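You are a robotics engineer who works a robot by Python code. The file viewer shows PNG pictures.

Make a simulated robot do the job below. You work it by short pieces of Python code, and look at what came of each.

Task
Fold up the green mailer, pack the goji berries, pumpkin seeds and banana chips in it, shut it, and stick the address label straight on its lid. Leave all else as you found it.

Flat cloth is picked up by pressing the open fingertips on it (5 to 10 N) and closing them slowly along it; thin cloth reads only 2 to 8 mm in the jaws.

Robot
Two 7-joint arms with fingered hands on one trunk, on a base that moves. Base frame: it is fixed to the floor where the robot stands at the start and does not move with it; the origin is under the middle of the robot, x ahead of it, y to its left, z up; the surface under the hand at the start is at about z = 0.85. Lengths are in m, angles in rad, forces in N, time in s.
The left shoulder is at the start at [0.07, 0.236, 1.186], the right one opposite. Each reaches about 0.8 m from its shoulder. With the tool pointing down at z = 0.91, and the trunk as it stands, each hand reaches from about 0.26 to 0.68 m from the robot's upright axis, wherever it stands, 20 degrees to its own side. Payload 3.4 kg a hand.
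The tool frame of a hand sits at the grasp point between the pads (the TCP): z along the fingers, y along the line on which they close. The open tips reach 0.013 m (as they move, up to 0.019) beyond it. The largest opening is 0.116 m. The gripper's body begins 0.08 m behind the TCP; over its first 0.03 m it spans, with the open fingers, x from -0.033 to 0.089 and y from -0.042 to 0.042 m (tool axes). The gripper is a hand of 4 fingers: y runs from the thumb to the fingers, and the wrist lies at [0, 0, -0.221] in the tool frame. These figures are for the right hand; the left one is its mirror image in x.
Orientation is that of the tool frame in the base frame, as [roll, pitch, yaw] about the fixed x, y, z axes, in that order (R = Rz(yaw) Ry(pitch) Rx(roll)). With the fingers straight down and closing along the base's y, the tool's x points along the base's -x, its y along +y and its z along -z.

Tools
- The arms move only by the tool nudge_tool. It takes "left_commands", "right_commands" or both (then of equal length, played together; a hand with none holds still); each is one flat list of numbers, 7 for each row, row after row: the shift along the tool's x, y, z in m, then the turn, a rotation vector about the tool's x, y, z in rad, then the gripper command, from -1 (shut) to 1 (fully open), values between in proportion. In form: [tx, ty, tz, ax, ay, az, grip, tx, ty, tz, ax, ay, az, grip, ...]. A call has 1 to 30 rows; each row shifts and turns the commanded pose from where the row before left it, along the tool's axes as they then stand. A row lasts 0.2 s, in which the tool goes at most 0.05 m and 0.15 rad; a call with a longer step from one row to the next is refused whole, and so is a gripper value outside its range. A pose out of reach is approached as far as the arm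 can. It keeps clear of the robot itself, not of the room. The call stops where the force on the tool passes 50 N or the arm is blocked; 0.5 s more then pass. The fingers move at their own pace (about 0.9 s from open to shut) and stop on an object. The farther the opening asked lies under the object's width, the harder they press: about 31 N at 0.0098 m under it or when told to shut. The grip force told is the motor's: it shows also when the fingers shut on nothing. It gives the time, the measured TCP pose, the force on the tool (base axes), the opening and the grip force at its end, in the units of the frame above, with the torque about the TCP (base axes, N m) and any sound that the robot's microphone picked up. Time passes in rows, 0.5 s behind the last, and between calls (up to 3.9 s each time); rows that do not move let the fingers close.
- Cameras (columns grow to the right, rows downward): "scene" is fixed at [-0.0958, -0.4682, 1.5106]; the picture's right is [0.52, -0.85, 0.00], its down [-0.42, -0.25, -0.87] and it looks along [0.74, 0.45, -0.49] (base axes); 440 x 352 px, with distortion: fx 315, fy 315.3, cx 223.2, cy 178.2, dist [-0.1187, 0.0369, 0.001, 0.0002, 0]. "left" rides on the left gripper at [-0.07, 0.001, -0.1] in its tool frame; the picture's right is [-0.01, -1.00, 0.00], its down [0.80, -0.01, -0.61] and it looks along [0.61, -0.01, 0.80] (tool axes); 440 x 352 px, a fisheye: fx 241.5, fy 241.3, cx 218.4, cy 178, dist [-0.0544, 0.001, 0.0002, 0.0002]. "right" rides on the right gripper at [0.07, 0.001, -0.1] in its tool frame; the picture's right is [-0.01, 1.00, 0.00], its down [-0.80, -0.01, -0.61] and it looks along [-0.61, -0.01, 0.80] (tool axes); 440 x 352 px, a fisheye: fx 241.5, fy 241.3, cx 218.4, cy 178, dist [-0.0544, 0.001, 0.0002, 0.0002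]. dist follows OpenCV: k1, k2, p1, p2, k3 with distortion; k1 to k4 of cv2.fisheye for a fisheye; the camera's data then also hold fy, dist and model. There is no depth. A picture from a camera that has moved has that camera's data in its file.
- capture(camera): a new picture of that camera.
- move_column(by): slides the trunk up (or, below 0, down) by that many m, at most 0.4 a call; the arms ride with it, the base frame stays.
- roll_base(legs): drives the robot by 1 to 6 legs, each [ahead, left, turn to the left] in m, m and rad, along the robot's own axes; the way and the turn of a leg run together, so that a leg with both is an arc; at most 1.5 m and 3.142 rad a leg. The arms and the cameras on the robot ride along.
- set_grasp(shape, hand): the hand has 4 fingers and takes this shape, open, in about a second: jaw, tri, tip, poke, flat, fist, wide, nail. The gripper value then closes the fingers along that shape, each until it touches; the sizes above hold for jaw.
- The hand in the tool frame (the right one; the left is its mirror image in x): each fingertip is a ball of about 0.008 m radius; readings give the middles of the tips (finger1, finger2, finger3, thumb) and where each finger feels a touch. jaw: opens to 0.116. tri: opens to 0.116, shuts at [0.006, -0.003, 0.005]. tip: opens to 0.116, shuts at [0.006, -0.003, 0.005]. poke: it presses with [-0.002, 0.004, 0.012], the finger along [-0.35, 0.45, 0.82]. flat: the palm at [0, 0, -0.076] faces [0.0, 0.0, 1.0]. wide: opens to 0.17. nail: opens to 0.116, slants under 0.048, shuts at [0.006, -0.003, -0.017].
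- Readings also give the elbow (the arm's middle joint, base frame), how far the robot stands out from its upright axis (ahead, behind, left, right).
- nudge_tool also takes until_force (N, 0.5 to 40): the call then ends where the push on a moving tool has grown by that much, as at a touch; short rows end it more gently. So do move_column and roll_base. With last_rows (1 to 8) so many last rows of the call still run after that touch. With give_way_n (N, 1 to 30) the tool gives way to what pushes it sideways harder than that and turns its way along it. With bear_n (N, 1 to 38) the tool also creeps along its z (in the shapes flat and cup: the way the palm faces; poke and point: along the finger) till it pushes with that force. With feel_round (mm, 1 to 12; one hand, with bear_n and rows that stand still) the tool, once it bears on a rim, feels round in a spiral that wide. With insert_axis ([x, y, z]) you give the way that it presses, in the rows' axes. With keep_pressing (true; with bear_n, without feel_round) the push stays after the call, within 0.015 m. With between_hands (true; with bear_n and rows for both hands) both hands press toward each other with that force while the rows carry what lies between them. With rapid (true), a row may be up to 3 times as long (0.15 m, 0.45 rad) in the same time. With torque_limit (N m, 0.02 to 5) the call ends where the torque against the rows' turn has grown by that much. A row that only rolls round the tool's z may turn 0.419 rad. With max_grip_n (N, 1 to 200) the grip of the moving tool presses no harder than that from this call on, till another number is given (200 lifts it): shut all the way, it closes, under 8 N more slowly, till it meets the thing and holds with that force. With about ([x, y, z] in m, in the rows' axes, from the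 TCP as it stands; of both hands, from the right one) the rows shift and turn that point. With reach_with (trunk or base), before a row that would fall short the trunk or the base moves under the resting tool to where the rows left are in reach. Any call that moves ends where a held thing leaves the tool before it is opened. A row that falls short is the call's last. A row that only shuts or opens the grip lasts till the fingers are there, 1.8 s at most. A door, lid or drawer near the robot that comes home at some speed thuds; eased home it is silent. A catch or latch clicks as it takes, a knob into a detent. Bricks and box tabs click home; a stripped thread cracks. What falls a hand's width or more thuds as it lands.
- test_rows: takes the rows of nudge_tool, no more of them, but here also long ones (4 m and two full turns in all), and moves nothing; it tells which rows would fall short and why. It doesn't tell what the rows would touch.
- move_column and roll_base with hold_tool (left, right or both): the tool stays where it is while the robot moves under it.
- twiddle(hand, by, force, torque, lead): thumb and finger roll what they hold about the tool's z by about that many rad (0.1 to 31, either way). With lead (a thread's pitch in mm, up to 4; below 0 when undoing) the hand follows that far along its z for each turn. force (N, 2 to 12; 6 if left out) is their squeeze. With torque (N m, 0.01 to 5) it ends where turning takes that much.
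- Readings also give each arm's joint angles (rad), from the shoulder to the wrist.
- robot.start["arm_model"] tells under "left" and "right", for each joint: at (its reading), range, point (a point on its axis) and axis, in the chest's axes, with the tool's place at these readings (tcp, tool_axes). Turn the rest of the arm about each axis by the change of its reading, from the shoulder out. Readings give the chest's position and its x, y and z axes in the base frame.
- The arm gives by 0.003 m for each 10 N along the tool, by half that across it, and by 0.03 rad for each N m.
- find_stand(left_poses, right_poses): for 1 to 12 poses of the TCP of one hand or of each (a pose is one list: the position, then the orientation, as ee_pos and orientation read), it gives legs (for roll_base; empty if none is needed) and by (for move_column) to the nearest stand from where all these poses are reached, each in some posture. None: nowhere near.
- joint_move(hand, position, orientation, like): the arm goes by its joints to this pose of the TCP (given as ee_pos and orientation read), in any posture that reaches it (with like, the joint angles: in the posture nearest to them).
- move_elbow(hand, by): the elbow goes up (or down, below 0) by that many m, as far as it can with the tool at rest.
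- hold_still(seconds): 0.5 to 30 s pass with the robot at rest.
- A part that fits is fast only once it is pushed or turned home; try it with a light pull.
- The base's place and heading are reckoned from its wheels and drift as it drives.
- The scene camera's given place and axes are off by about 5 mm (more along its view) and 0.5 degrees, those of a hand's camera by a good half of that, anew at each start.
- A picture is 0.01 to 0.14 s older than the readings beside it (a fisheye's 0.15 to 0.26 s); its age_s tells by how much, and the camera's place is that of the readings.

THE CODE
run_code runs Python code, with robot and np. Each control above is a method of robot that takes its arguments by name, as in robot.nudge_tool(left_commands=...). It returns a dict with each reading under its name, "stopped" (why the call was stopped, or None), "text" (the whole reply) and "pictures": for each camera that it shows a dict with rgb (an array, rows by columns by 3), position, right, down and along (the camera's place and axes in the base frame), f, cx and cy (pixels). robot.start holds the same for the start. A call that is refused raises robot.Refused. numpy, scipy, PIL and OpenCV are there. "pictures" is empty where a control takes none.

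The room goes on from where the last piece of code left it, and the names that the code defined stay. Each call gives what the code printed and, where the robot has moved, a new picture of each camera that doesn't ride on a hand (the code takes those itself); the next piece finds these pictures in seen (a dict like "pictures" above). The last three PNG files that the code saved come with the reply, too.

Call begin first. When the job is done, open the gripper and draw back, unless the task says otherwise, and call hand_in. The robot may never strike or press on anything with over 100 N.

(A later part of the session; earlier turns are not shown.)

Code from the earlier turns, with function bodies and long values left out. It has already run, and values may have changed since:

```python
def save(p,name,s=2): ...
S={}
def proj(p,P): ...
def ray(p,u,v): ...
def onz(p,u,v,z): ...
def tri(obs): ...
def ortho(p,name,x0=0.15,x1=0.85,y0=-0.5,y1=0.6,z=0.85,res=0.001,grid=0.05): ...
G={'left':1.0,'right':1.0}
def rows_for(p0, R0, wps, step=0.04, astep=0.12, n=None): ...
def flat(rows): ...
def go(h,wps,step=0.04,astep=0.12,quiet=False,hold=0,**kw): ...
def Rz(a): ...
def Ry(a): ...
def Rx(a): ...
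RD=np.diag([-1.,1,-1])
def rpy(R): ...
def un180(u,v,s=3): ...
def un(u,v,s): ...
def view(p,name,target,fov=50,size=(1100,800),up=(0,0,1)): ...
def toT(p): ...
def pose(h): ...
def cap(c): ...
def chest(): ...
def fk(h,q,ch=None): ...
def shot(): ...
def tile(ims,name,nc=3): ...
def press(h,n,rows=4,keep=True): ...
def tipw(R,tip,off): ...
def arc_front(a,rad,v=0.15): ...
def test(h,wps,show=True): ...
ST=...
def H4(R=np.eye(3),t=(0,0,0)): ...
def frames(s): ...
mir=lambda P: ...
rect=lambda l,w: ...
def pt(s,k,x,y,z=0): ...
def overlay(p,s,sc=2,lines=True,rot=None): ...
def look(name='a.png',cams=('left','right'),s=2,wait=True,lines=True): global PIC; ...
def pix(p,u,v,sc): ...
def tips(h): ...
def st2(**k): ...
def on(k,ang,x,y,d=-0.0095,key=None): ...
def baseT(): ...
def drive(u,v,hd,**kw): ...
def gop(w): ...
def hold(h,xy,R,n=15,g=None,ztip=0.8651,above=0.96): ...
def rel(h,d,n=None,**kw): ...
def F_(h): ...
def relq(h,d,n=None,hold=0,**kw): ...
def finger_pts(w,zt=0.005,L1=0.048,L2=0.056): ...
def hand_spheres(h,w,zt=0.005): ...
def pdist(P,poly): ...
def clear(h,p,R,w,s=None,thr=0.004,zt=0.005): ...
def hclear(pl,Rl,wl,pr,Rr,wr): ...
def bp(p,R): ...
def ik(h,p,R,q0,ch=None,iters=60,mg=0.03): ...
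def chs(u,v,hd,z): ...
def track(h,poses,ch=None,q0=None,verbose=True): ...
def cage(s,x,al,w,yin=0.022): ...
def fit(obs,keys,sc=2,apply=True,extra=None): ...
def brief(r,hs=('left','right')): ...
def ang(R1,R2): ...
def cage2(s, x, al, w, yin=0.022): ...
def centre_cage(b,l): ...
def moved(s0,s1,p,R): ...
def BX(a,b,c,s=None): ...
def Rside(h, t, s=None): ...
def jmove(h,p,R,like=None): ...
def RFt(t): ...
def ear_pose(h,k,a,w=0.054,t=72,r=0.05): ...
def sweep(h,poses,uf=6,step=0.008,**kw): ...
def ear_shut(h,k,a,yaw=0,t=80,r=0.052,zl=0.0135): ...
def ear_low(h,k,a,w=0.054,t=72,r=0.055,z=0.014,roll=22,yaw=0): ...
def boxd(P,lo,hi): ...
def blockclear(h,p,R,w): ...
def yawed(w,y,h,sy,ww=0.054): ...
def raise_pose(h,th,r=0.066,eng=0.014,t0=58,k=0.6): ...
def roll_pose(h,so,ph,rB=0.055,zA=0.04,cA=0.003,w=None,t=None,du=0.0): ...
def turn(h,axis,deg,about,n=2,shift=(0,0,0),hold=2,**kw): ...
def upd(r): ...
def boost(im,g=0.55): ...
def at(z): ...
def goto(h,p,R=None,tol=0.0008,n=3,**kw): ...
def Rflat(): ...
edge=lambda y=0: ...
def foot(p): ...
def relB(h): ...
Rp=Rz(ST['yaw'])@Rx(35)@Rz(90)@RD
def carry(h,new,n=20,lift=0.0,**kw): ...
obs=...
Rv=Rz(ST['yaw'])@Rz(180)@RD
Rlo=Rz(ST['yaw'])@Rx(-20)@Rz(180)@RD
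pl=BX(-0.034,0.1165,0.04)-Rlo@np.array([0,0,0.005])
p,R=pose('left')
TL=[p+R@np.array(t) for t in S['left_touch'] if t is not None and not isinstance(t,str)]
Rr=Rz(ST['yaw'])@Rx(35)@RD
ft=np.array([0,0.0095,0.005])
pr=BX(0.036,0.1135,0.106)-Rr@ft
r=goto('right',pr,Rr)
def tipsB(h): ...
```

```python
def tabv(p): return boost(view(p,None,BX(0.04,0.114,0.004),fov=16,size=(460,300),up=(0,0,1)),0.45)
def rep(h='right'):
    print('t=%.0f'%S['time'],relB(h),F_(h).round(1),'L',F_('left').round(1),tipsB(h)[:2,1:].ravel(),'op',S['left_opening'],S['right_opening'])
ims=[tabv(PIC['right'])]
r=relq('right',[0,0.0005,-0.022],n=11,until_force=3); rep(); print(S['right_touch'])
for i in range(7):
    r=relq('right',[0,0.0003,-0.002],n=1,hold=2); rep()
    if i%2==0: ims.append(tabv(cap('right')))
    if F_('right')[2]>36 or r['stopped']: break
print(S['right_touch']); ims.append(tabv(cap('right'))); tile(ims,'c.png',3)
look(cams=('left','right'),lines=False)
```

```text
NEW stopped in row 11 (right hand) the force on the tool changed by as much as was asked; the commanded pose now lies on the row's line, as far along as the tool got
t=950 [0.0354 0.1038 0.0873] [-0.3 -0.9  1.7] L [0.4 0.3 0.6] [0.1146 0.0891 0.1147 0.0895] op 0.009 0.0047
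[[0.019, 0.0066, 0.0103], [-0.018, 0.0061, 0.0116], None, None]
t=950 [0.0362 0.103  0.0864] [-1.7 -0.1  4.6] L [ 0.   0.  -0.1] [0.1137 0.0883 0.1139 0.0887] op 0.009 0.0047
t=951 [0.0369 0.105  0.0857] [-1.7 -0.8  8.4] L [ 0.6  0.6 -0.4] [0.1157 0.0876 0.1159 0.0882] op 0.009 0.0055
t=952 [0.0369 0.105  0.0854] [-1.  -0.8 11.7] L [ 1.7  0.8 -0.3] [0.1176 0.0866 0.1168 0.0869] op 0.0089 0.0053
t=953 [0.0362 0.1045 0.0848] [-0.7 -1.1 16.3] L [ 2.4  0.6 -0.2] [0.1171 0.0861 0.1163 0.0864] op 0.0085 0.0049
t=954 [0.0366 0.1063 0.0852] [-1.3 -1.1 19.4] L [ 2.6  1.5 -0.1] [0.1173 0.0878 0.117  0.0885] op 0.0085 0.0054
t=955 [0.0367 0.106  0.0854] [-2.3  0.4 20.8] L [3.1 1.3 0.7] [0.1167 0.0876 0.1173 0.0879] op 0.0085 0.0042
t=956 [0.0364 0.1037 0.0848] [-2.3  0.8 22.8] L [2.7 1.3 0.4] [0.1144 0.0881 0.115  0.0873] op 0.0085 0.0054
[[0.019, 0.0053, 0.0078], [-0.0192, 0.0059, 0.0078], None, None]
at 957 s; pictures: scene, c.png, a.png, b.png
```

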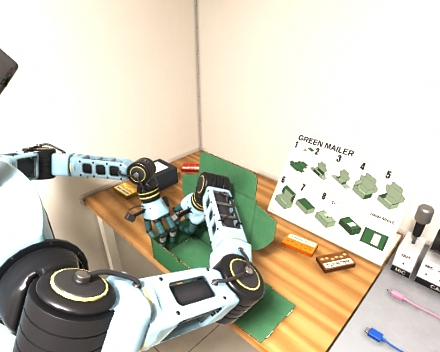

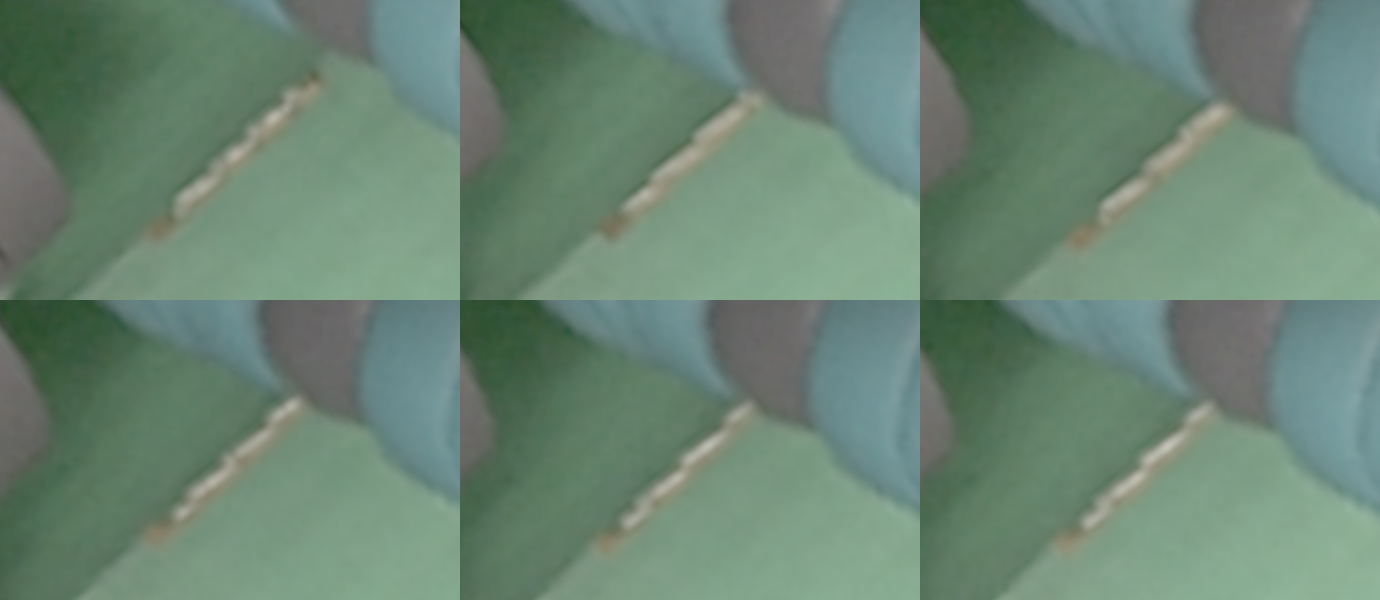

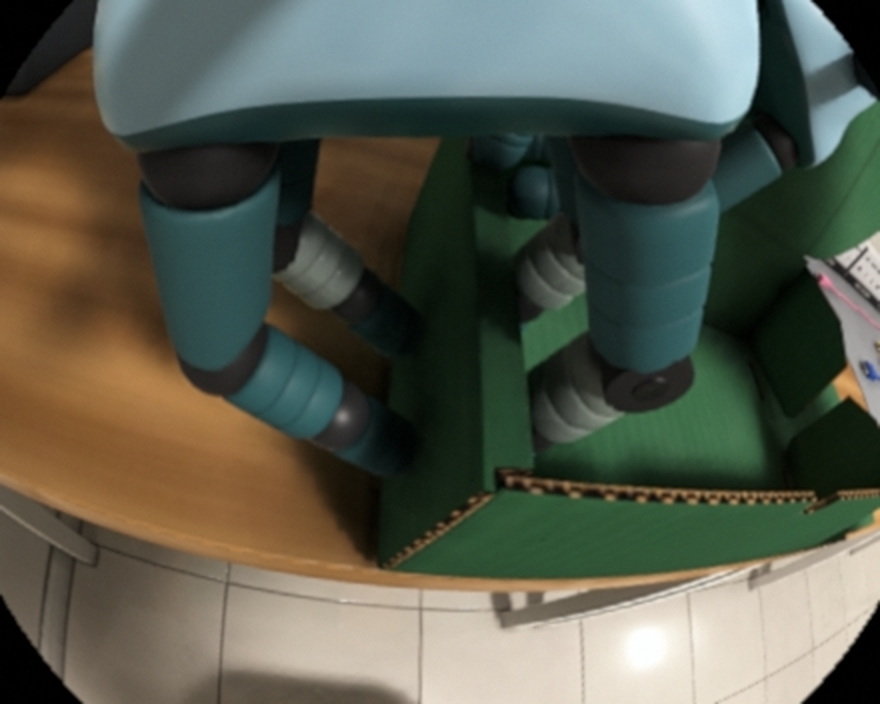

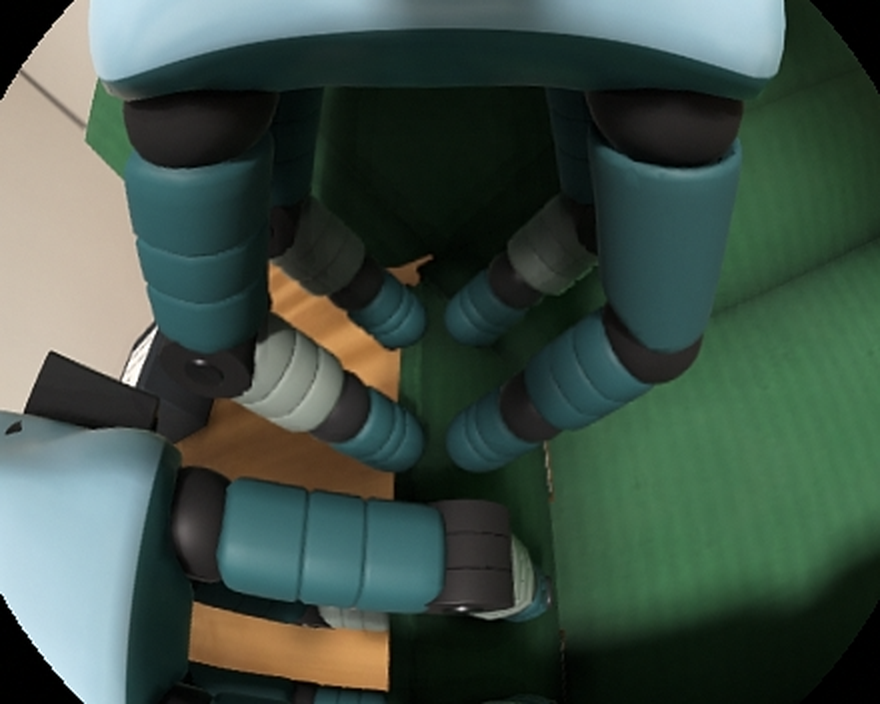

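```python
ims=[]
for i in range(12):
    r=relq('right',[0,0.0,-0.002],n=1,hold=1); rep()
    if i%3==0: ims.append(tabv(cap('right')))
    if F_('right')[2]>41 or r['stopped']: break
print(S['right_touch']); ims.append(tabv(cap('right')))
upd(robot.hold_still(seconds=10)); rep(); ims.append(tabv(cap('right')))
tile(ims,'c.png',3)
look(cams=('left','right'),lines=False)
```

```text
t=957 [0.036  0.1032 0.0843] [ 0.2 -0.6 27.8] L [ 2.2  1.2 -0.3] [0.1149 0.0867 0.115  0.0873] op 0.0085 0.0053
   NEW heard click, click
   SOUND: heard: click, click
t=958 [0.0375 0.1046 0.0841] [ 0.2 -2.5 33. ] L [ 3.   1.9 -0.6] [0.1162 0.0867 0.1164 0.0871] op 0.0085 0.0048
t=959 [0.0374 0.1049 0.084 ] [ 0.8 -1.3 36.9] L [ 4.   2.  -0.2] [0.1165 0.0865 0.1167 0.087 ] op 0.0085 0.0049
t=960 [0.0375 0.1045 0.0837] [-1.  -1.9 42. ] L [ 4.8  1.1 -0.4] [0.1161 0.0863 0.1163 0.0867] op 0.0087 0.0051
[[0.0178, 0.0084, 0.0077], [-0.0198, 0.0063, 0.0082], None, None]
t=970 [0.0374 0.1047 0.0837] [-0.7  1.4 41.2] L [ 3.8  0.1 -0.1] [0.1154 0.0857 0.1159 0.0858] op 0.0082 0.0051
at 970 s; pictures: scene, c.png, a.png, b.png
```

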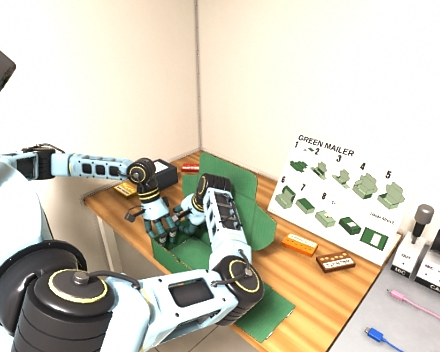

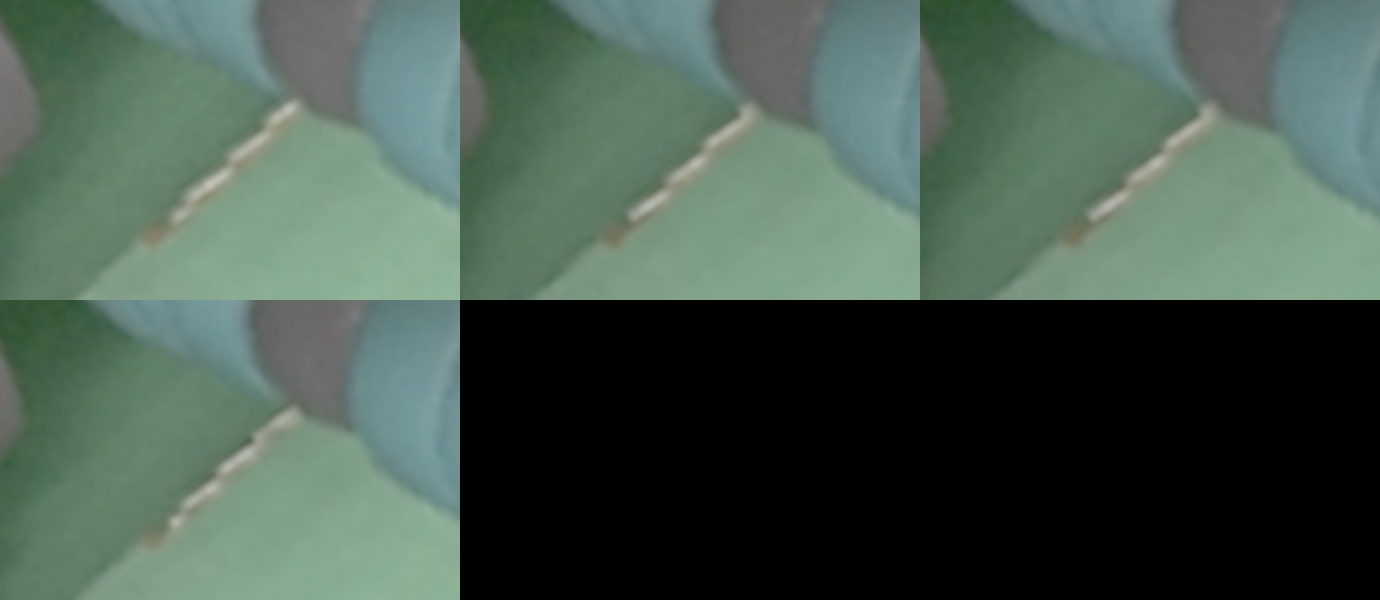

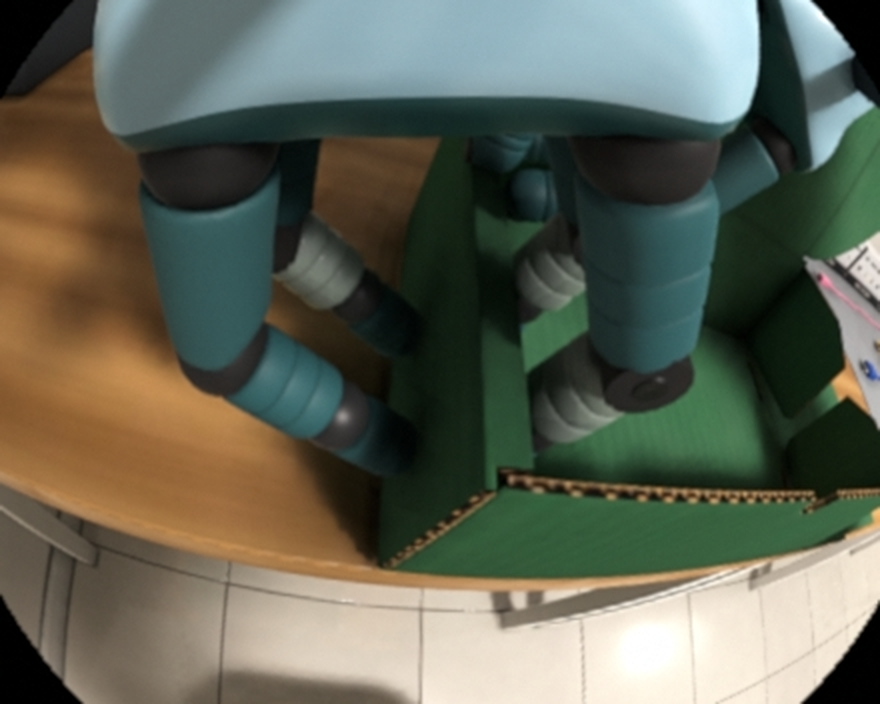

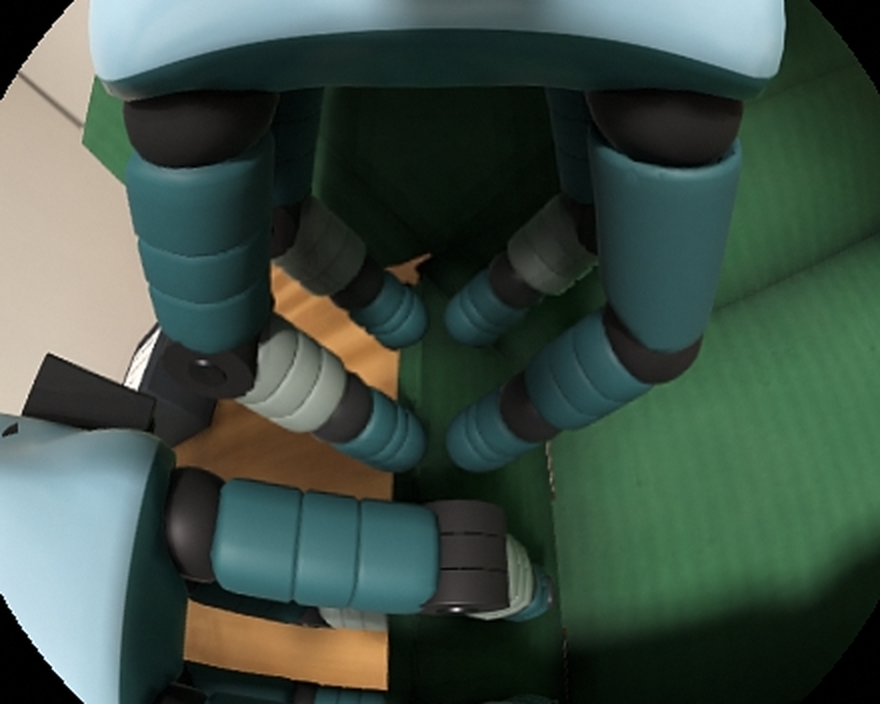

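```python
upd(robot.hold_still(seconds=30)); rep()
upd(robot.hold_still(seconds=20)); rep(); ims=[tabv(cap('right'))]
r=relq('right',[0,0,0.018],n=9,hold=1); rep(); ims.append(tabv(cap('right')))
r=relq('right',[0,-0.01,0.012],n=3,hold=1); rep(); ims.append(tabv(cap('right')))
G['left']=gop(0.05); r=relq('left',[0,0,0],n=1,hold=3,max_grip_n=200); ims.append(tabv(cap('right')))
upd(robot.hold_still(seconds=8)); ims.append(tabv(cap('right')))
tile(ims,'c.png',3)
look(cams=('left','right'),lines=False)
```

```text
t=1000 [0.0359 0.1036 0.0832] [-1.3 -0.1 41.7] L [ 3.4 -0.3  0. ] [0.1143 0.0852 0.1149 0.0853] op 0.0089 0.005
t=1020 [0.0358 0.1039 0.0833] [-1.  -0.  40.7] L [2.1 0.3 0.1] [0.1146 0.0853 0.1151 0.0854] op 0.0088 0.0049
t=1023 [0.0361 0.1075 0.0853] [-0.2  1.4  4.2] L [-2.1 -1.3  0.8] [0.1161 0.0864 0.1176 0.0872] op 0.0086 0.0044
t=1024 [0.0356 0.0966 0.0946] [0.4 0.2 0.3] L [0.3 0.3 0. ] [0.1069 0.0972 0.1076 0.0967] op 0.0092 0.0044
at 1035 s; pictures: scene, c.png, a.png, b.png
```

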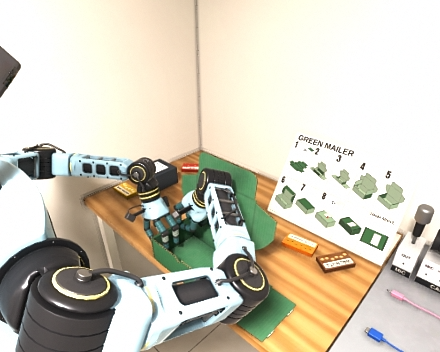

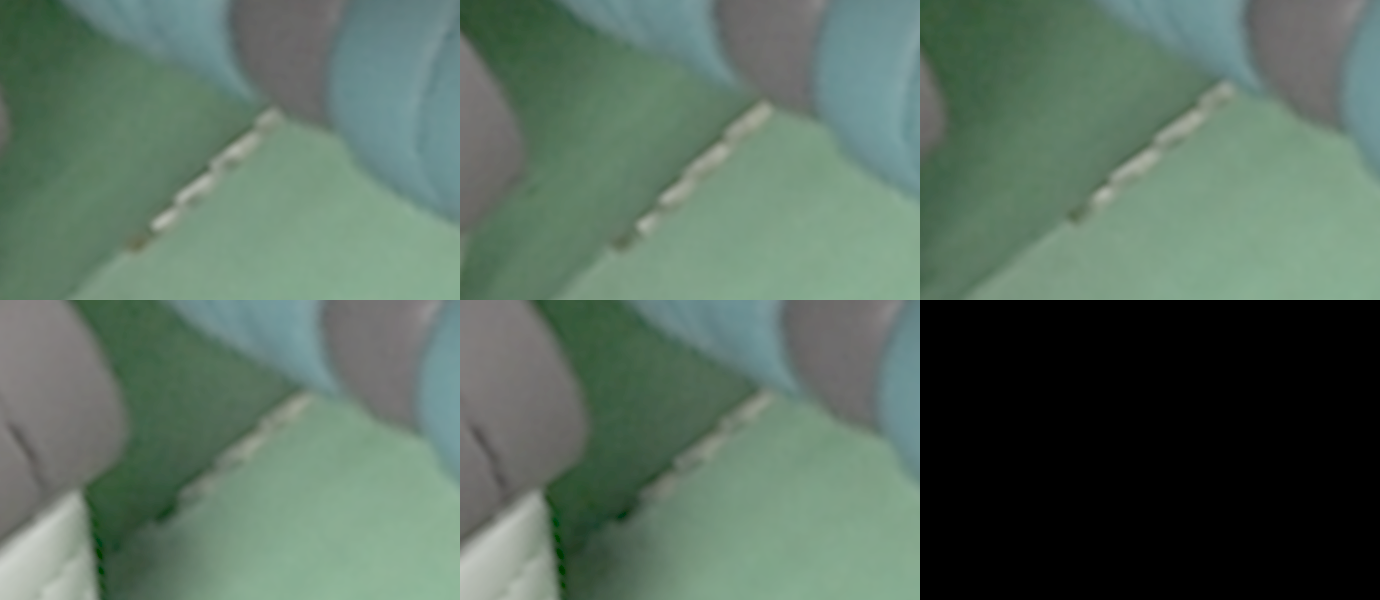

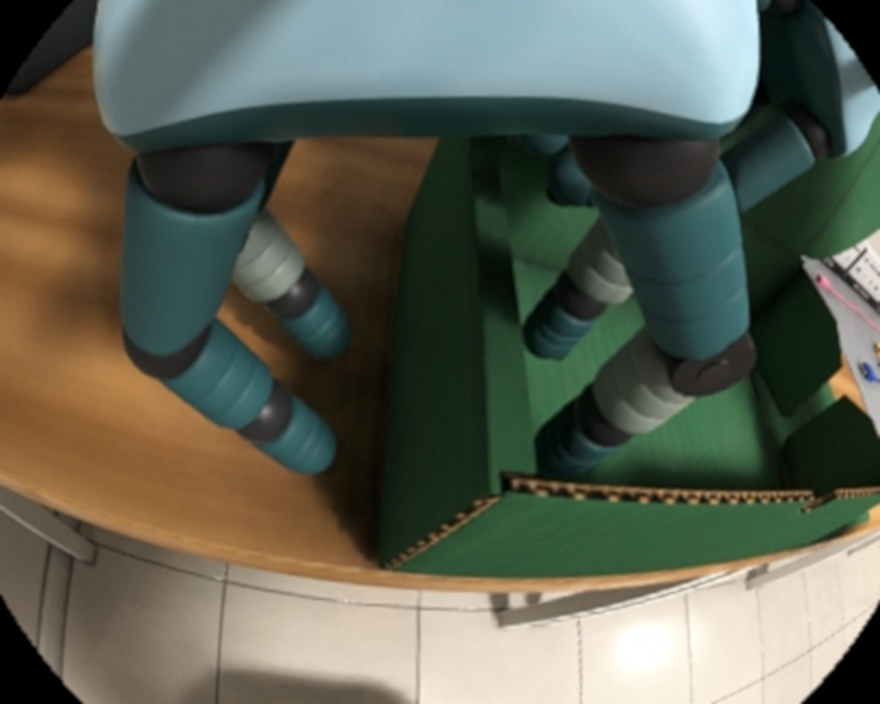

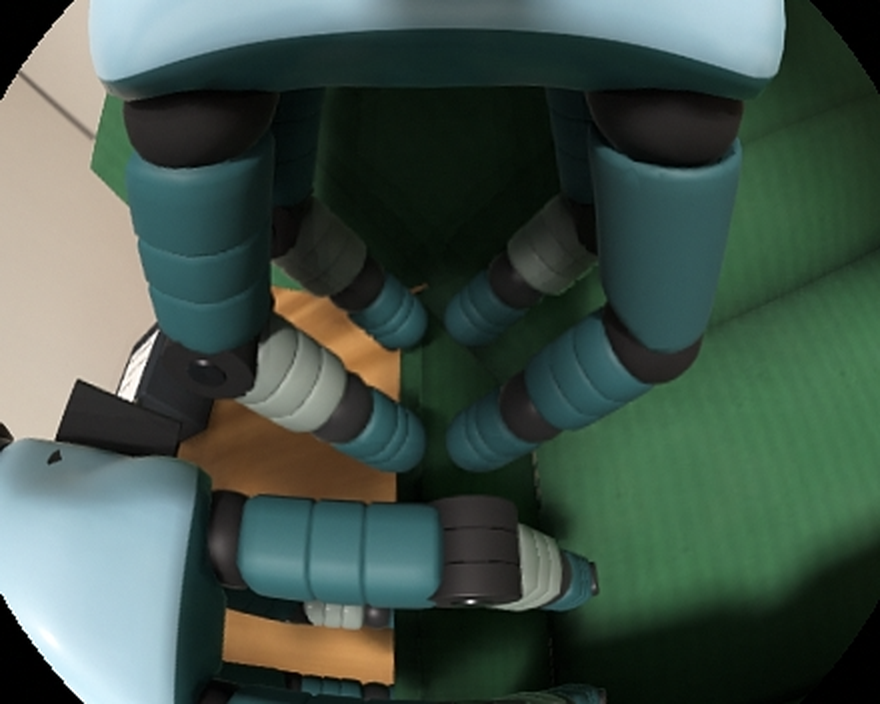

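```python
r=go('right',[(BX(0.0,-0.02,0.15),Rr),(np.array([0.36,-0.16,1.06]),Rx(20)@RD)],step=0.02,quiet=True)
Rv=Rz(ST['yaw'])@Rz(180)@RD
r=goto('left',BX(-0.005,0.1168,0.042),Rv,step=0.008,astep=0.06)
r=upd(robot.nudge_tool(left_commands=[0,0,0,0,0,0,-1]*5,max_grip_n=18)); G['left']=-1; brief(r,('left',))
r=carry('left',dict(u=0.404,v=0.025,yaw=0.0))
G['left']=gop(0.04); r=relq('left',[0,0,0],n=1,hold=3,max_grip_n=200)
Rv=Rz(180)@RD
r=go('left',[(BX(-0.005,0.1168,0.12),Rv),(BX(0.0,0.04,0.13),Rv,gop(0.03))],step=0.02); brief(r,('right',))
look(cams=('left','right'),lines=True)
```

```text
t=1044.0 stop=None
  left pT=[0.4362 0.1377 0.892 ] z=[ 0.01  0.   -1.  ] y=[-0.02 -1.   -0.  ] F=[-0.5 -0.2 -0.3] op=0.0048 gf=18.2 elb=[0.26 0.39 1.13]
  | left_touch: [[-0.019, 0.0056, 0.0038], [0.0187, 0.0064, 0.0041], [0.0193, -0.0043, 0.0047], [-0.0194, -0.0028, 0.0036]]
t=1046.2 stop=None
  left pT=[0.4    0.1406 0.8923] z=[ 0.    0.01 -1.  ] y=[-0.   -1.   -0.01] F=[-0.7 -0.5  0. ] op=0.0047 gf=18.0 elb=[0.25 0.4  1.13]
  | left_touch: [[-0.0194, 0.0064, 0.003], [0.0193, 0.0057, 0.0037], [0.019, -0.0042, 0.0051], [-0.0181, -0.0028, 0.0047]]
t=1050.8 stop=None
  left pT=[0.403  0.0657 0.9796] z=[ 0. -0. -1.] y=[ 0. -1.  0.] F=[-0.8  0.4  0.2] op=0.0297 gf=0.1 elb=[0.28 0.35 1.16]
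t=1050.8 stop=None
  right pT=[ 0.3642 -0.1626  1.0601] z=[-0.    0.34 -0.94] y=[-0.    0.94  0.34] F=[0.3 0.1 0.5] op=0.0044 gf=0.0 elb=[ 0.17 -0.45  1.16]
at 1051 s; pictures: scene, a.png, b.png
```

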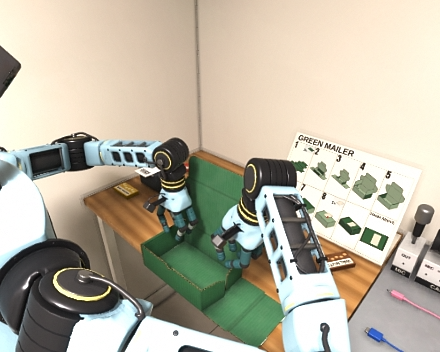

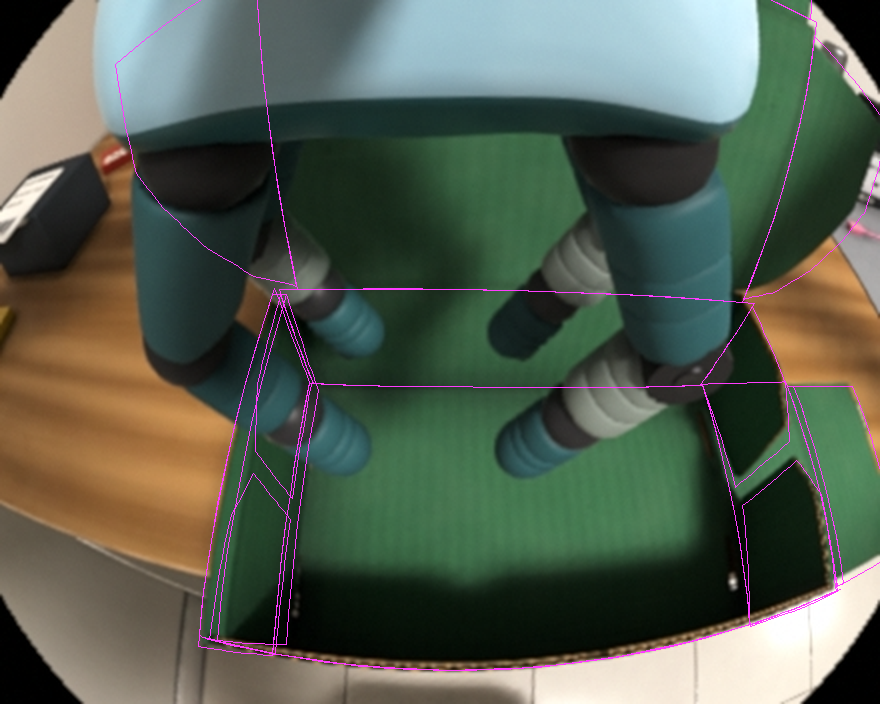

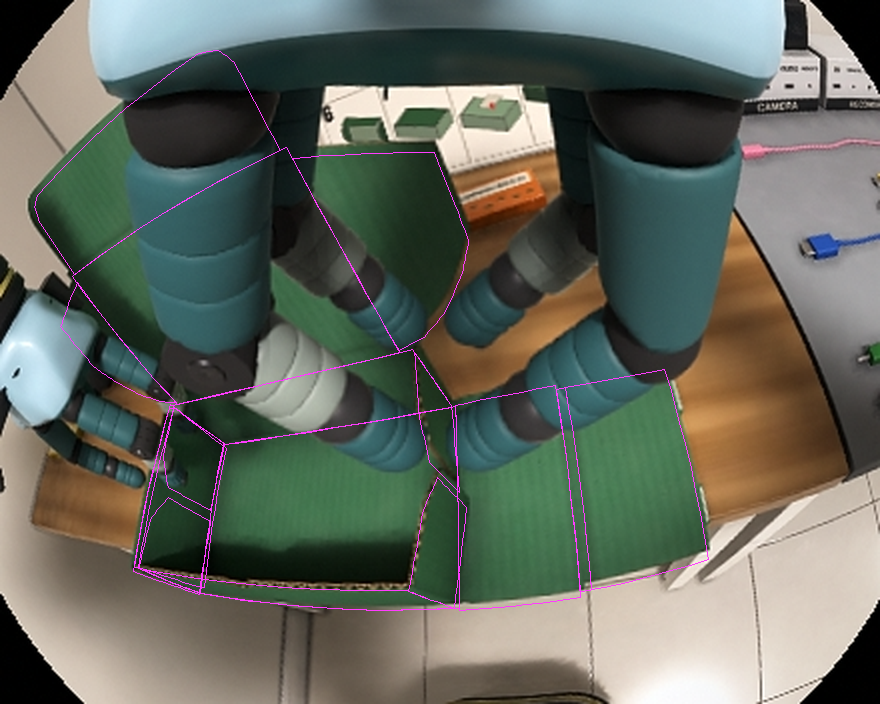

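```python
obs=[(PIC['left'],'F',0.0775,0.1185,836,588),(PIC['left'],'F',0.0775,-0.1185,217,640),(PIC['right'],'F',0.0775,0.1185,409,587),(PIC['right'],'iR',0.0755,0.074,666,370),(PIC['right'],'iR',0.0755,-0.074,710,560),(PIC['right'],'base',-0.0768,-0.12,457,603)]
for o in obs[3:5]: print(pt(ST,o[1],o[2],o[3]))
fit(obs,['u','v','yaw','F'],2)
ortho(PIC['right'],'a.png',0.28,0.55,-0.40,0.0,z=0.851,res=0.0005,grid=0.02)
print(baseT(),S['chest position'])
h='right'
WR=[raise_pose(h,th,eng=0.014+th*0.00015) for th in (-22,-5,10,30,50,68,80)]+[raise_pose(h,th,eng=0.028) for th in (87,92)]
pre=[(WR[0][0]+[-0.04,-0.03,0.09],WR[0][1]),(WR[0][0]+[-0.04,0,0],WR[0][1])]
ch=chs(-0.145,0.025,0,1.217)
track('right',pre+WR,ch)
track('left',[(BX(0.012,0.04,0.12),Rv),(BX(0.012,0.04,0.015),Rv)],ch)
for th,(p,R) in zip((-22,-5,10,30,50,68,80,87,92),WR): print(th,clear(h,p,R,0.0,st2(sR=max(th,0))),hclear(BX(0.012,0.04,0.015),Rv,0.03,p,R,0.0))
print(clear('left',BX(0.012,0.04,0.02),Rv,0.03))
```

```text
[ 0.478  -0.2555  0.8515]
[ 0.33   -0.2555  0.8515]
{'u': 0.4044, 'v': 0.0227, 'yaw': -0.0076, 'F': 91.6377} [-3.6  0.9  4.   0.8 -0.7 -1.1  0.2  3.2 -0.7 -0.7 -2.1 -1.9]
(np.float64(-0.04090772604174833), np.float64(0.02074820353893959), np.float64(-0.14670525677345125)) [-0.0304, 0.0258, 1.2187]
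   right 0 [ 0.4   1.18 -1.27  2.38 -0.35 -1.17  0.02] elb [-0.02 -0.45  1.1 ] wr [ 0.09 -0.19  1.01]
   right 0 [ 0.33  0.93 -1.35  2.06 -0.56 -1.12  0.12] elb [-0.01 -0.41  1.04] wr [ 0.1  -0.16  0.92]
   right 0 [ 0.4   0.88 -1.32  1.97 -0.47 -1.06  0.07] elb [ 0.01 -0.41  1.04] wr [ 0.14 -0.16  0.92]
   right 0 [ 0.42  0.93 -1.3   2.03 -0.43 -1.06  0.04] elb [ 0.01 -0.41  1.05] wr [ 0.14 -0.16  0.94]
   right 0 [ 0.43  0.89 -1.34  2.02 -0.57 -1.19 -0.05] elb [ 0.01 -0.41  1.04] wr [ 0.13 -0.15  0.93]
   right 0 [ 0.45  0.84 -1.44  1.94 -0.85 -1.3  -0.22] elb [ 0.01 -0.4   1.04] wr [ 0.12 -0.14  0.91]
   right 0 [ 0.51  0.86 -1.53  1.88 -1.07 -1.29 -0.41] elb [ 0.02 -0.4   1.04] wr [ 0.12 -0.16  0.89]
   right 0 [ 0.59  0.92 -1.6   1.87 -1.22 -1.18 -0.6 ] elb [ 0.03 -0.41  1.06] wr [ 0.13 -0.18  0.89]
   right 0 [ 0.66  0.97 -1.64  1.89 -1.27 -1.05 -0.73] elb [ 0.03 -0.42  1.08] wr [ 0.14 -0.2   0.9 ]
   right 0 [ 0.71  1.01 -1.66  1.91 -1.27 -0.95 -0.82] elb [ 0.03 -0.43  1.09] wr [ 0.15 -0.21  0.91]
   right 0 [ 0.75  1.03 -1.67  1.93 -1.26 -0.88 -0.89] elb [ 0.03 -0.43  1.09] wr [ 0.15 -0.21  0.92]
   left 0 [ 1.4   0.14 -1.35  1.01 -1.82  1.64  2.41] elb [0.19 0.27 1.18] wr [0.42 0.06 1.19]
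   left 0 [ 1.24  0.08 -1.43  0.87 -1.89  1.44  2.35] elb [0.18 0.25 1.13] wr [0.42 0.06 1.09]
-22 {} 0.155
-5 {'fino+:sR': -3, 'fino-:sR': -1, 'fino-:rR': -2, 'fino-:iR': -2} 0.153
10 {'tipo+:sR': 0, 'fino+:sR': -7, 'tipo-:sR': 0, 'tipo-:rR': 1, 'fino-:sR': -3, 'fino-:rR': -7, 'fino-:iR': -7} 0.151
30 {'tipo+:sR': 0, 'fino+:sR': -4, 'tipo-:sR': 0, 'tipo-:rR': 1, 'fino-:sR': -2, 'fino-:rR': -4, 'fino-:iR': -4} 0.15
50 {'tipo+:sR': 0, 'fino+:sR': -2, 'tipo-:sR': 0, 'tipo-:rR': 1, 'fino-:sR': 1, 'fino-:rR': -1, 'fino-:iR': -1} 0.144
68 {'tipo+:sR': 0, 'fino+:sR': 1, 'tipo-:sR': 0, 'tipo-:rR': 1, 'fino-:sR': 3, 'fino-:rR': 1, 'fino-:iR': 1} 0.131
80 {'tipo+:sR': 0, 'fino+:sR': 3, 'tipo-:sR': 0, 'tipo-:rR': 1, 'fino-:rR': 3, 'fino-:iR': 3} 0.12
87 {'tipo+:eFR': 2, 'tipo+:sR': 0, 'fino+:sR': 4, 'tipo-:eFR': 3, 'tipo-:sR': 0, 'tipo-:rR': 1, 'fino-:rR': 4, 'fino-:iR': 4} 0.112
92 {'tipo+:eFR': -3, 'tipo+:sR': 0, 'fino+:eFR': 3, 'tipo-:eFR': -3, 'tipo-:sR': 0, 'tipo-:rR': 1} 0.108
{'tipc+:base': 4, 'tipc-:base': 4, 'tipo+:base': 4, 'tipo-:base': 4}
at 1051 s; pictures: a.png
```

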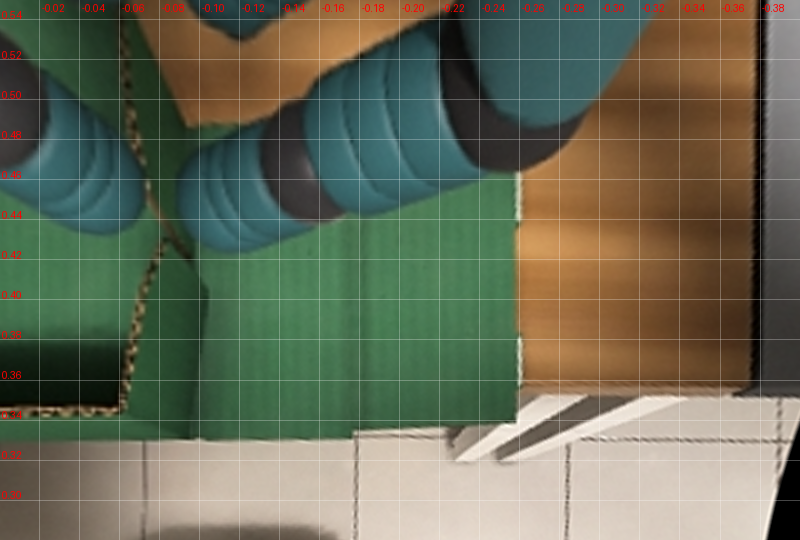

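```python
r=go('right',(np.array([0.38,-0.19,1.04]),Ry(-25)@RD,-1),step=0.02,max_grip_n=200)
drive(-0.145,0.023,0)
r=go('left',(BX(0.012,0.035,0.125),Rv),step=0.02)
look(cams=('left','right'),lines=True)
```

```text
t=1052.9 stop=None
  right pT=[ 0.3776 -0.1904  1.0394] z=[ 0.42 -0.01 -0.91] y=[ 0.01  1.   -0.  ] F=[-0.3 -0.5  0.3] op=0.0000 gf=30.6 elb=[ 0.16 -0.46  1.16]
t=1055.0 stop=None
  left pT=[0.2986 0.068  0.9806] z=[ 0. -0. -1.] y=[ 0. -1.  0.] F=[-0.6  0.1  0.3] op=0.0299 gf=0.0 elb=[0.18 0.35 1.15]
  right pT=[ 0.2749 -0.1879  1.0398] z=[ 0.42 -0.   -0.91] y=[ 0.  1. -0.] F=[-0.3  0.4  1.1] op=0.0000 gf=30.6 elb=[ 0.05 -0.45  1.17]
(np.float64(-0.14519520083349244), np.float64(0.01790345371490641), np.float64(0.02518208176579506)) [0.486, 0.263, 0.391, 0.543]
t=1056.9 stop=None
  left pT=[0.4156 0.0595 0.9736] z=[-0. -0. -1.] y=[ 0. -1.  0.] F=[ 1.  -0.2 -0.3] op=0.0299 gf=0.1 elb=[0.2  0.28 1.18]
at 1057 s; pictures: scene, a.png, b.png
```

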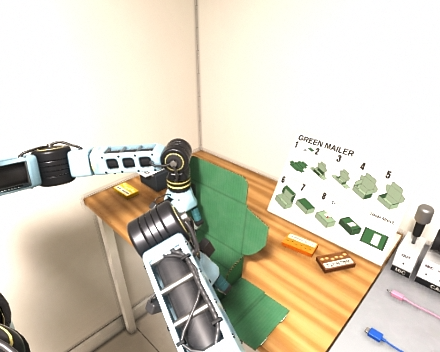

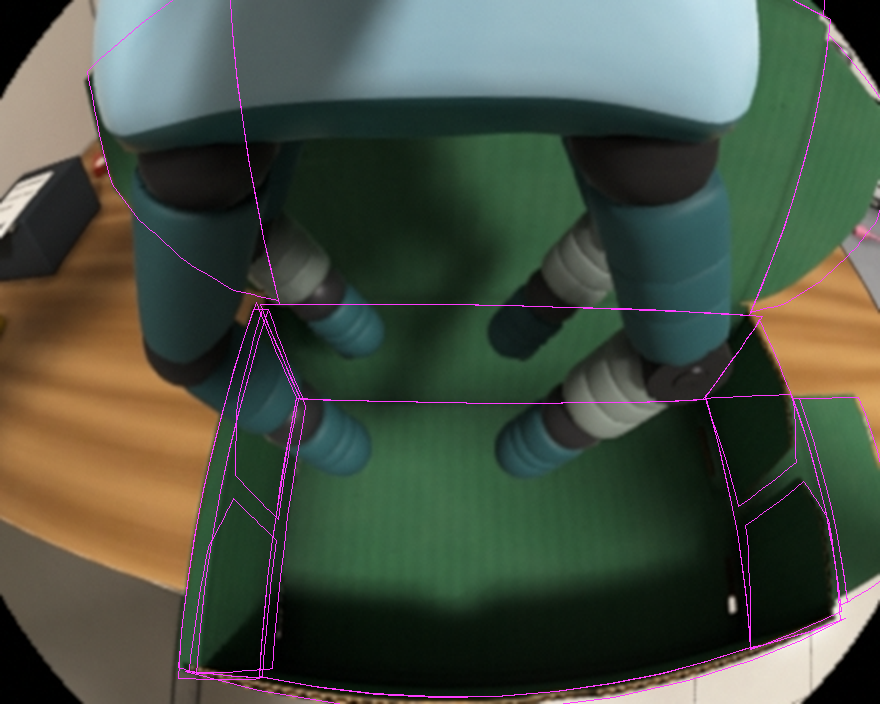

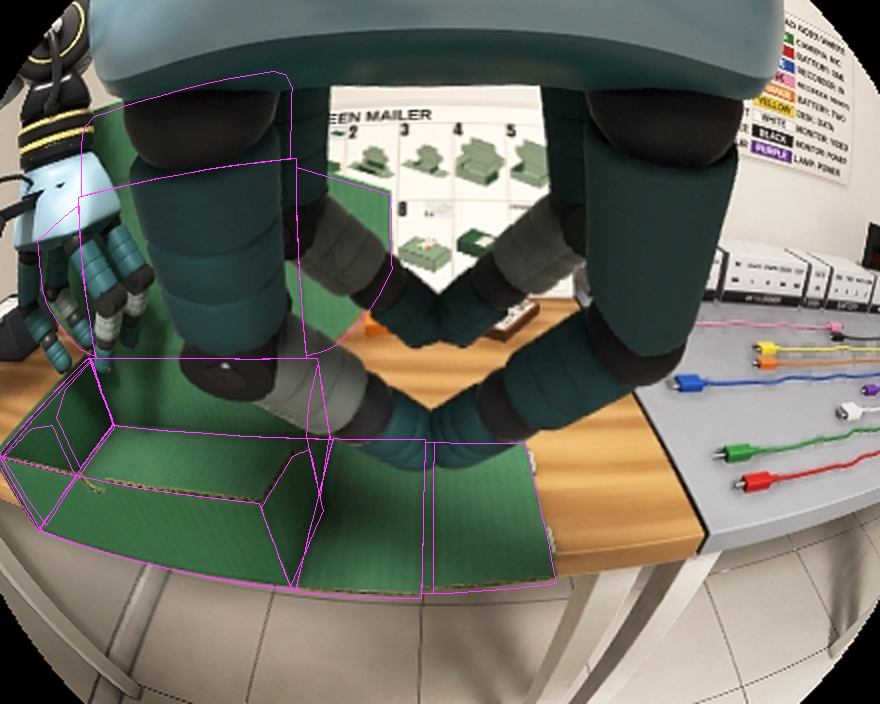

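```python
hold('left',BX(0.008,0.02,0)[:2],Rv,n=22,g=gop(0.03))
h='right'
WR=[raise_pose(h,th,eng=0.014+th*0.00015) for th in (-22,-5,10,30,50,68,80)]+[raise_pose(h,th,eng=0.028) for th in (87,92)]
pre=[(WR[0][0]+[-0.04,-0.03,0.09],WR[0][1]),(WR[0][0]+[-0.04,0,0],WR[0][1])]
r=go('right',pre,step=0.025)
r=go('right',[WR[0]],step=0.008,until_force=4); print(tipsB('right'))
look(cams=('right','scene'),lines=False)
```

```text
t=1062.1 stop=None
  left pT=[0.4126 0.0425 0.8661] z=[ 0.  0. -1.] y=[-0. -1. -0.] F=[ 1.1  1.1 23.6] op=0.0305 gf=0.0 elb=[0.19 0.24 1.14]
  | left_touch: [[-0.0185, 0.0257, 0.0145], [0.0183, 0.025, 0.0145], [0.0176, -0.0252, 0.0136], [-0.0194, -0.0261, 0.0136]]
t=1063.9 stop=None
  right pT=[ 0.2761 -0.1864  1.0096] z=[ 0.52 -0.01 -0.85] y=[ 0.01  1.   -0.01] F=[-0.3 -0.4 -0.6] op=0.0000 gf=31.0 elb=[ 0.04 -0.46  1.16]
  | right hand out of reach, approached as far as the arm can: row 2 (row 2: joint 4 at its end (1 is at the shoulder); short by 0.017 m and 0.07 rad)
   NEW stopped in row 23 (right hand) the force on the tool changed by as much as was asked; the commanded pose now lies on the row's line, as far along as the tool got
t=1071.5 stop=stopped in row 23 (right hand): the force on the tool changed by as much as
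  right pT=[ 0.3152 -0.1607  0.8509] z=[ 0.8   0.   -0.61] y=[0.   1.   0.01] F=[-0.8 -0.9  1. ] op=0.0000 gf=31.0 elb=[ 0.02 -0.42  1.07]
[[-0.0975 -0.1778 -0.017 ]
 [-0.0748 -0.1792  0.0137]
 [-0.0743 -0.1887  0.0133]
 [-0.0985 -0.1875 -0.0159]]
at 1072 s; pictures: scene, a.png, b.png
```

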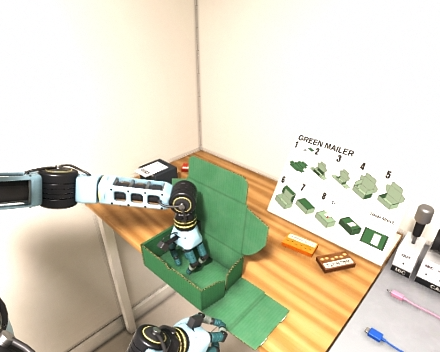

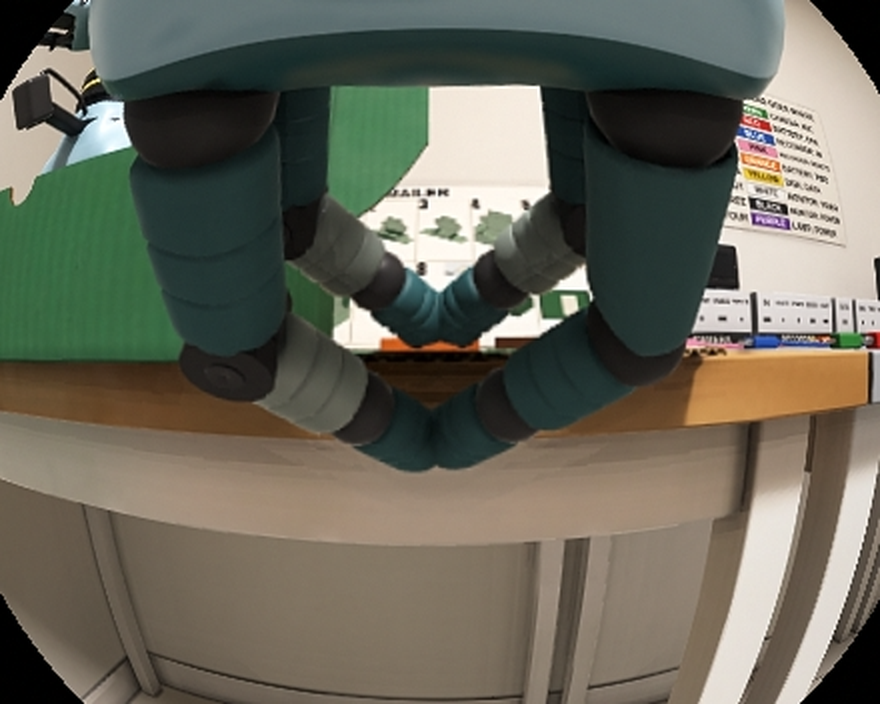

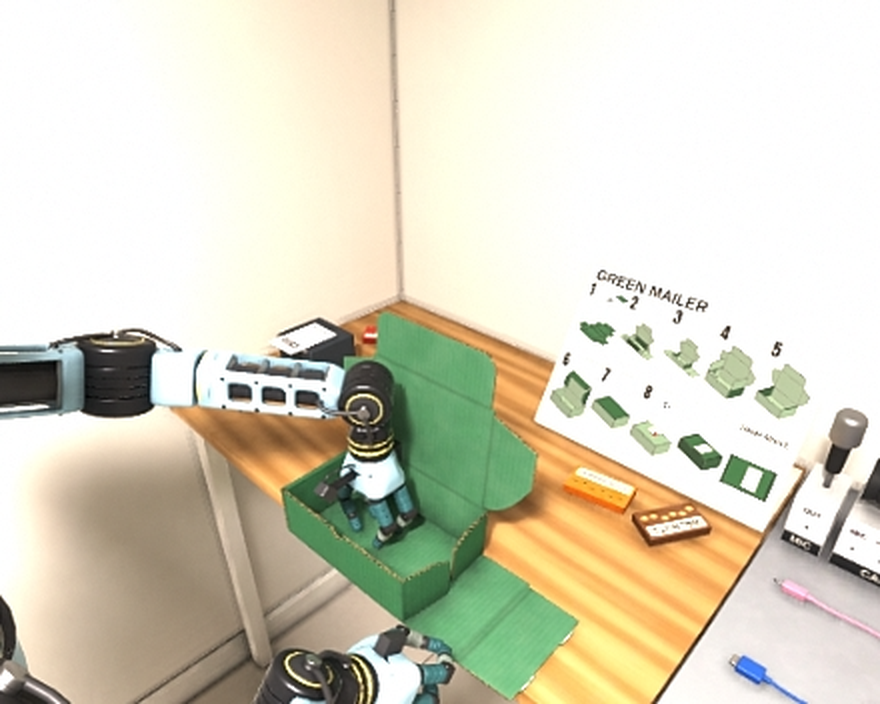

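```python
r=relq('right',[-0.035,0,0.004],n=3,hold=1)
r=go('right',[pre[1]],step=0.015)
r=go('right',[WR[0]],step=0.008,until_force=4); print(tipsB('right'))
look(cams=('right','scene'),lines=False)
```

```text
t=1074.9 stop=None
  right pT=[ 0.2837 -0.1546  0.8055] z=[ 0.85 -0.   -0.53] y=[ 0.  1. -0.] F=[-0.1  0.3  0.2] op=0.0000 gf=30.7 elb=[-0.   -0.41  1.05]
t=1077.0 stop=None
  right pT=[ 0.3206 -0.1533  0.806 ] z=[ 0.85  0.   -0.53] y=[-0.  1. -0.] F=[ 0.3  0.3 -0.3] op=0.0000 gf=30.9 elb=[ 0.01 -0.41  1.04]
[[-0.0905 -0.1707 -0.0626]
 [-0.0706 -0.1717 -0.03  ]
 [-0.0701 -0.1812 -0.0302]
 [-0.0916 -0.1804 -0.0615]]
at 1078 s; pictures: scene, a.png, b.png
```

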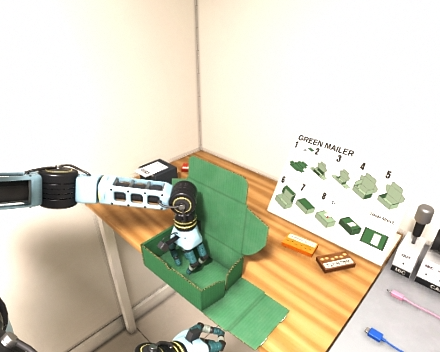

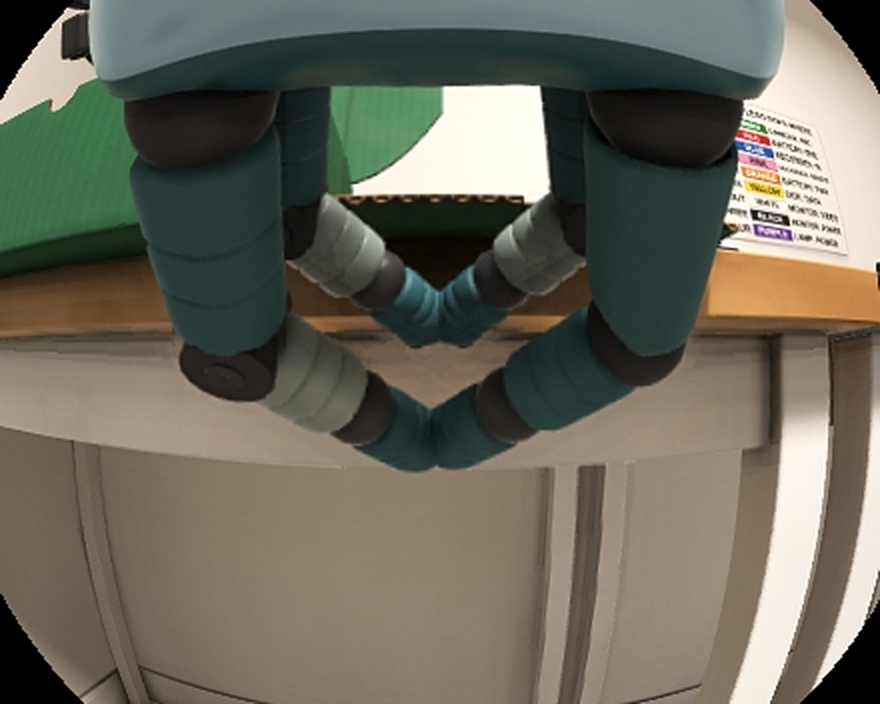

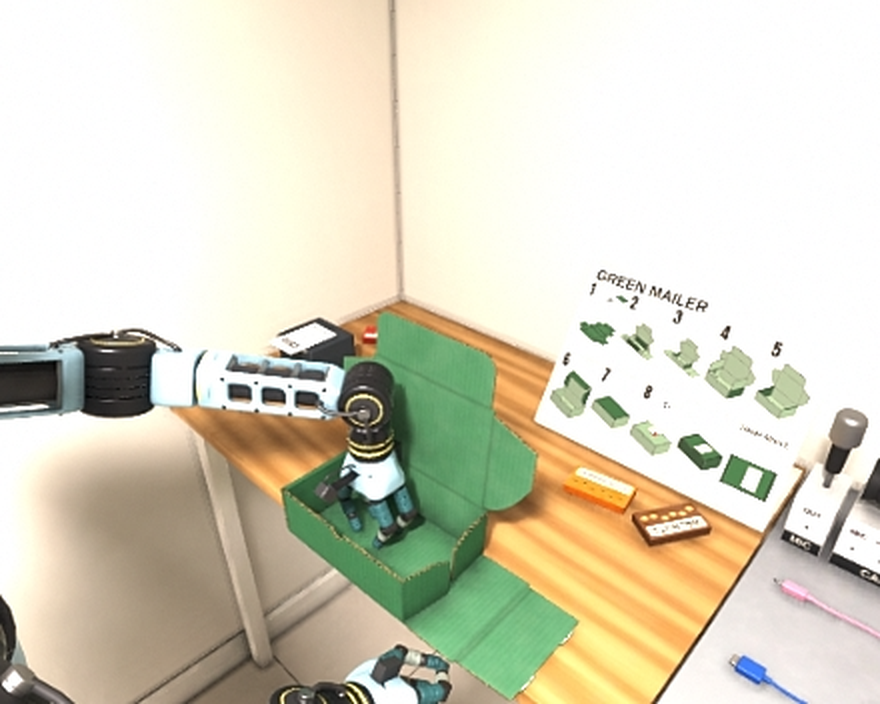

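```python
for k in (1,2,3,4):
    r=go('right',[(WR[k][0]+[0.002,0,0],WR[k][1])],step=0.008,astep=0.06,quiet=True); print(relB('right'),F_('right').round(1),F_('left').round(1),r['stopped'])
ST.update(sR=50)
look(cams=('right','left','scene'),lines=True)
```

```text
[-0.0759 -0.1864 -0.0288] [-0.5  0.7 -1.2] [ 1.  2. 22.] None
[-0.0735 -0.1888 -0.0112] [ 0.3 -0.4 -4.5] [-0.   2.1 22.5] None
[-0.0669 -0.1917  0.0088] [-0.8 -0.5 -3.8] [ 1.3  2.1 22.9] None
[-0.0605 -0.1826  0.0344] [-0.4 -1.5 -2.3] [ 1.1  2.  22.9] None
at 1085 s; pictures: scene, a.png, b.png, c.png
```

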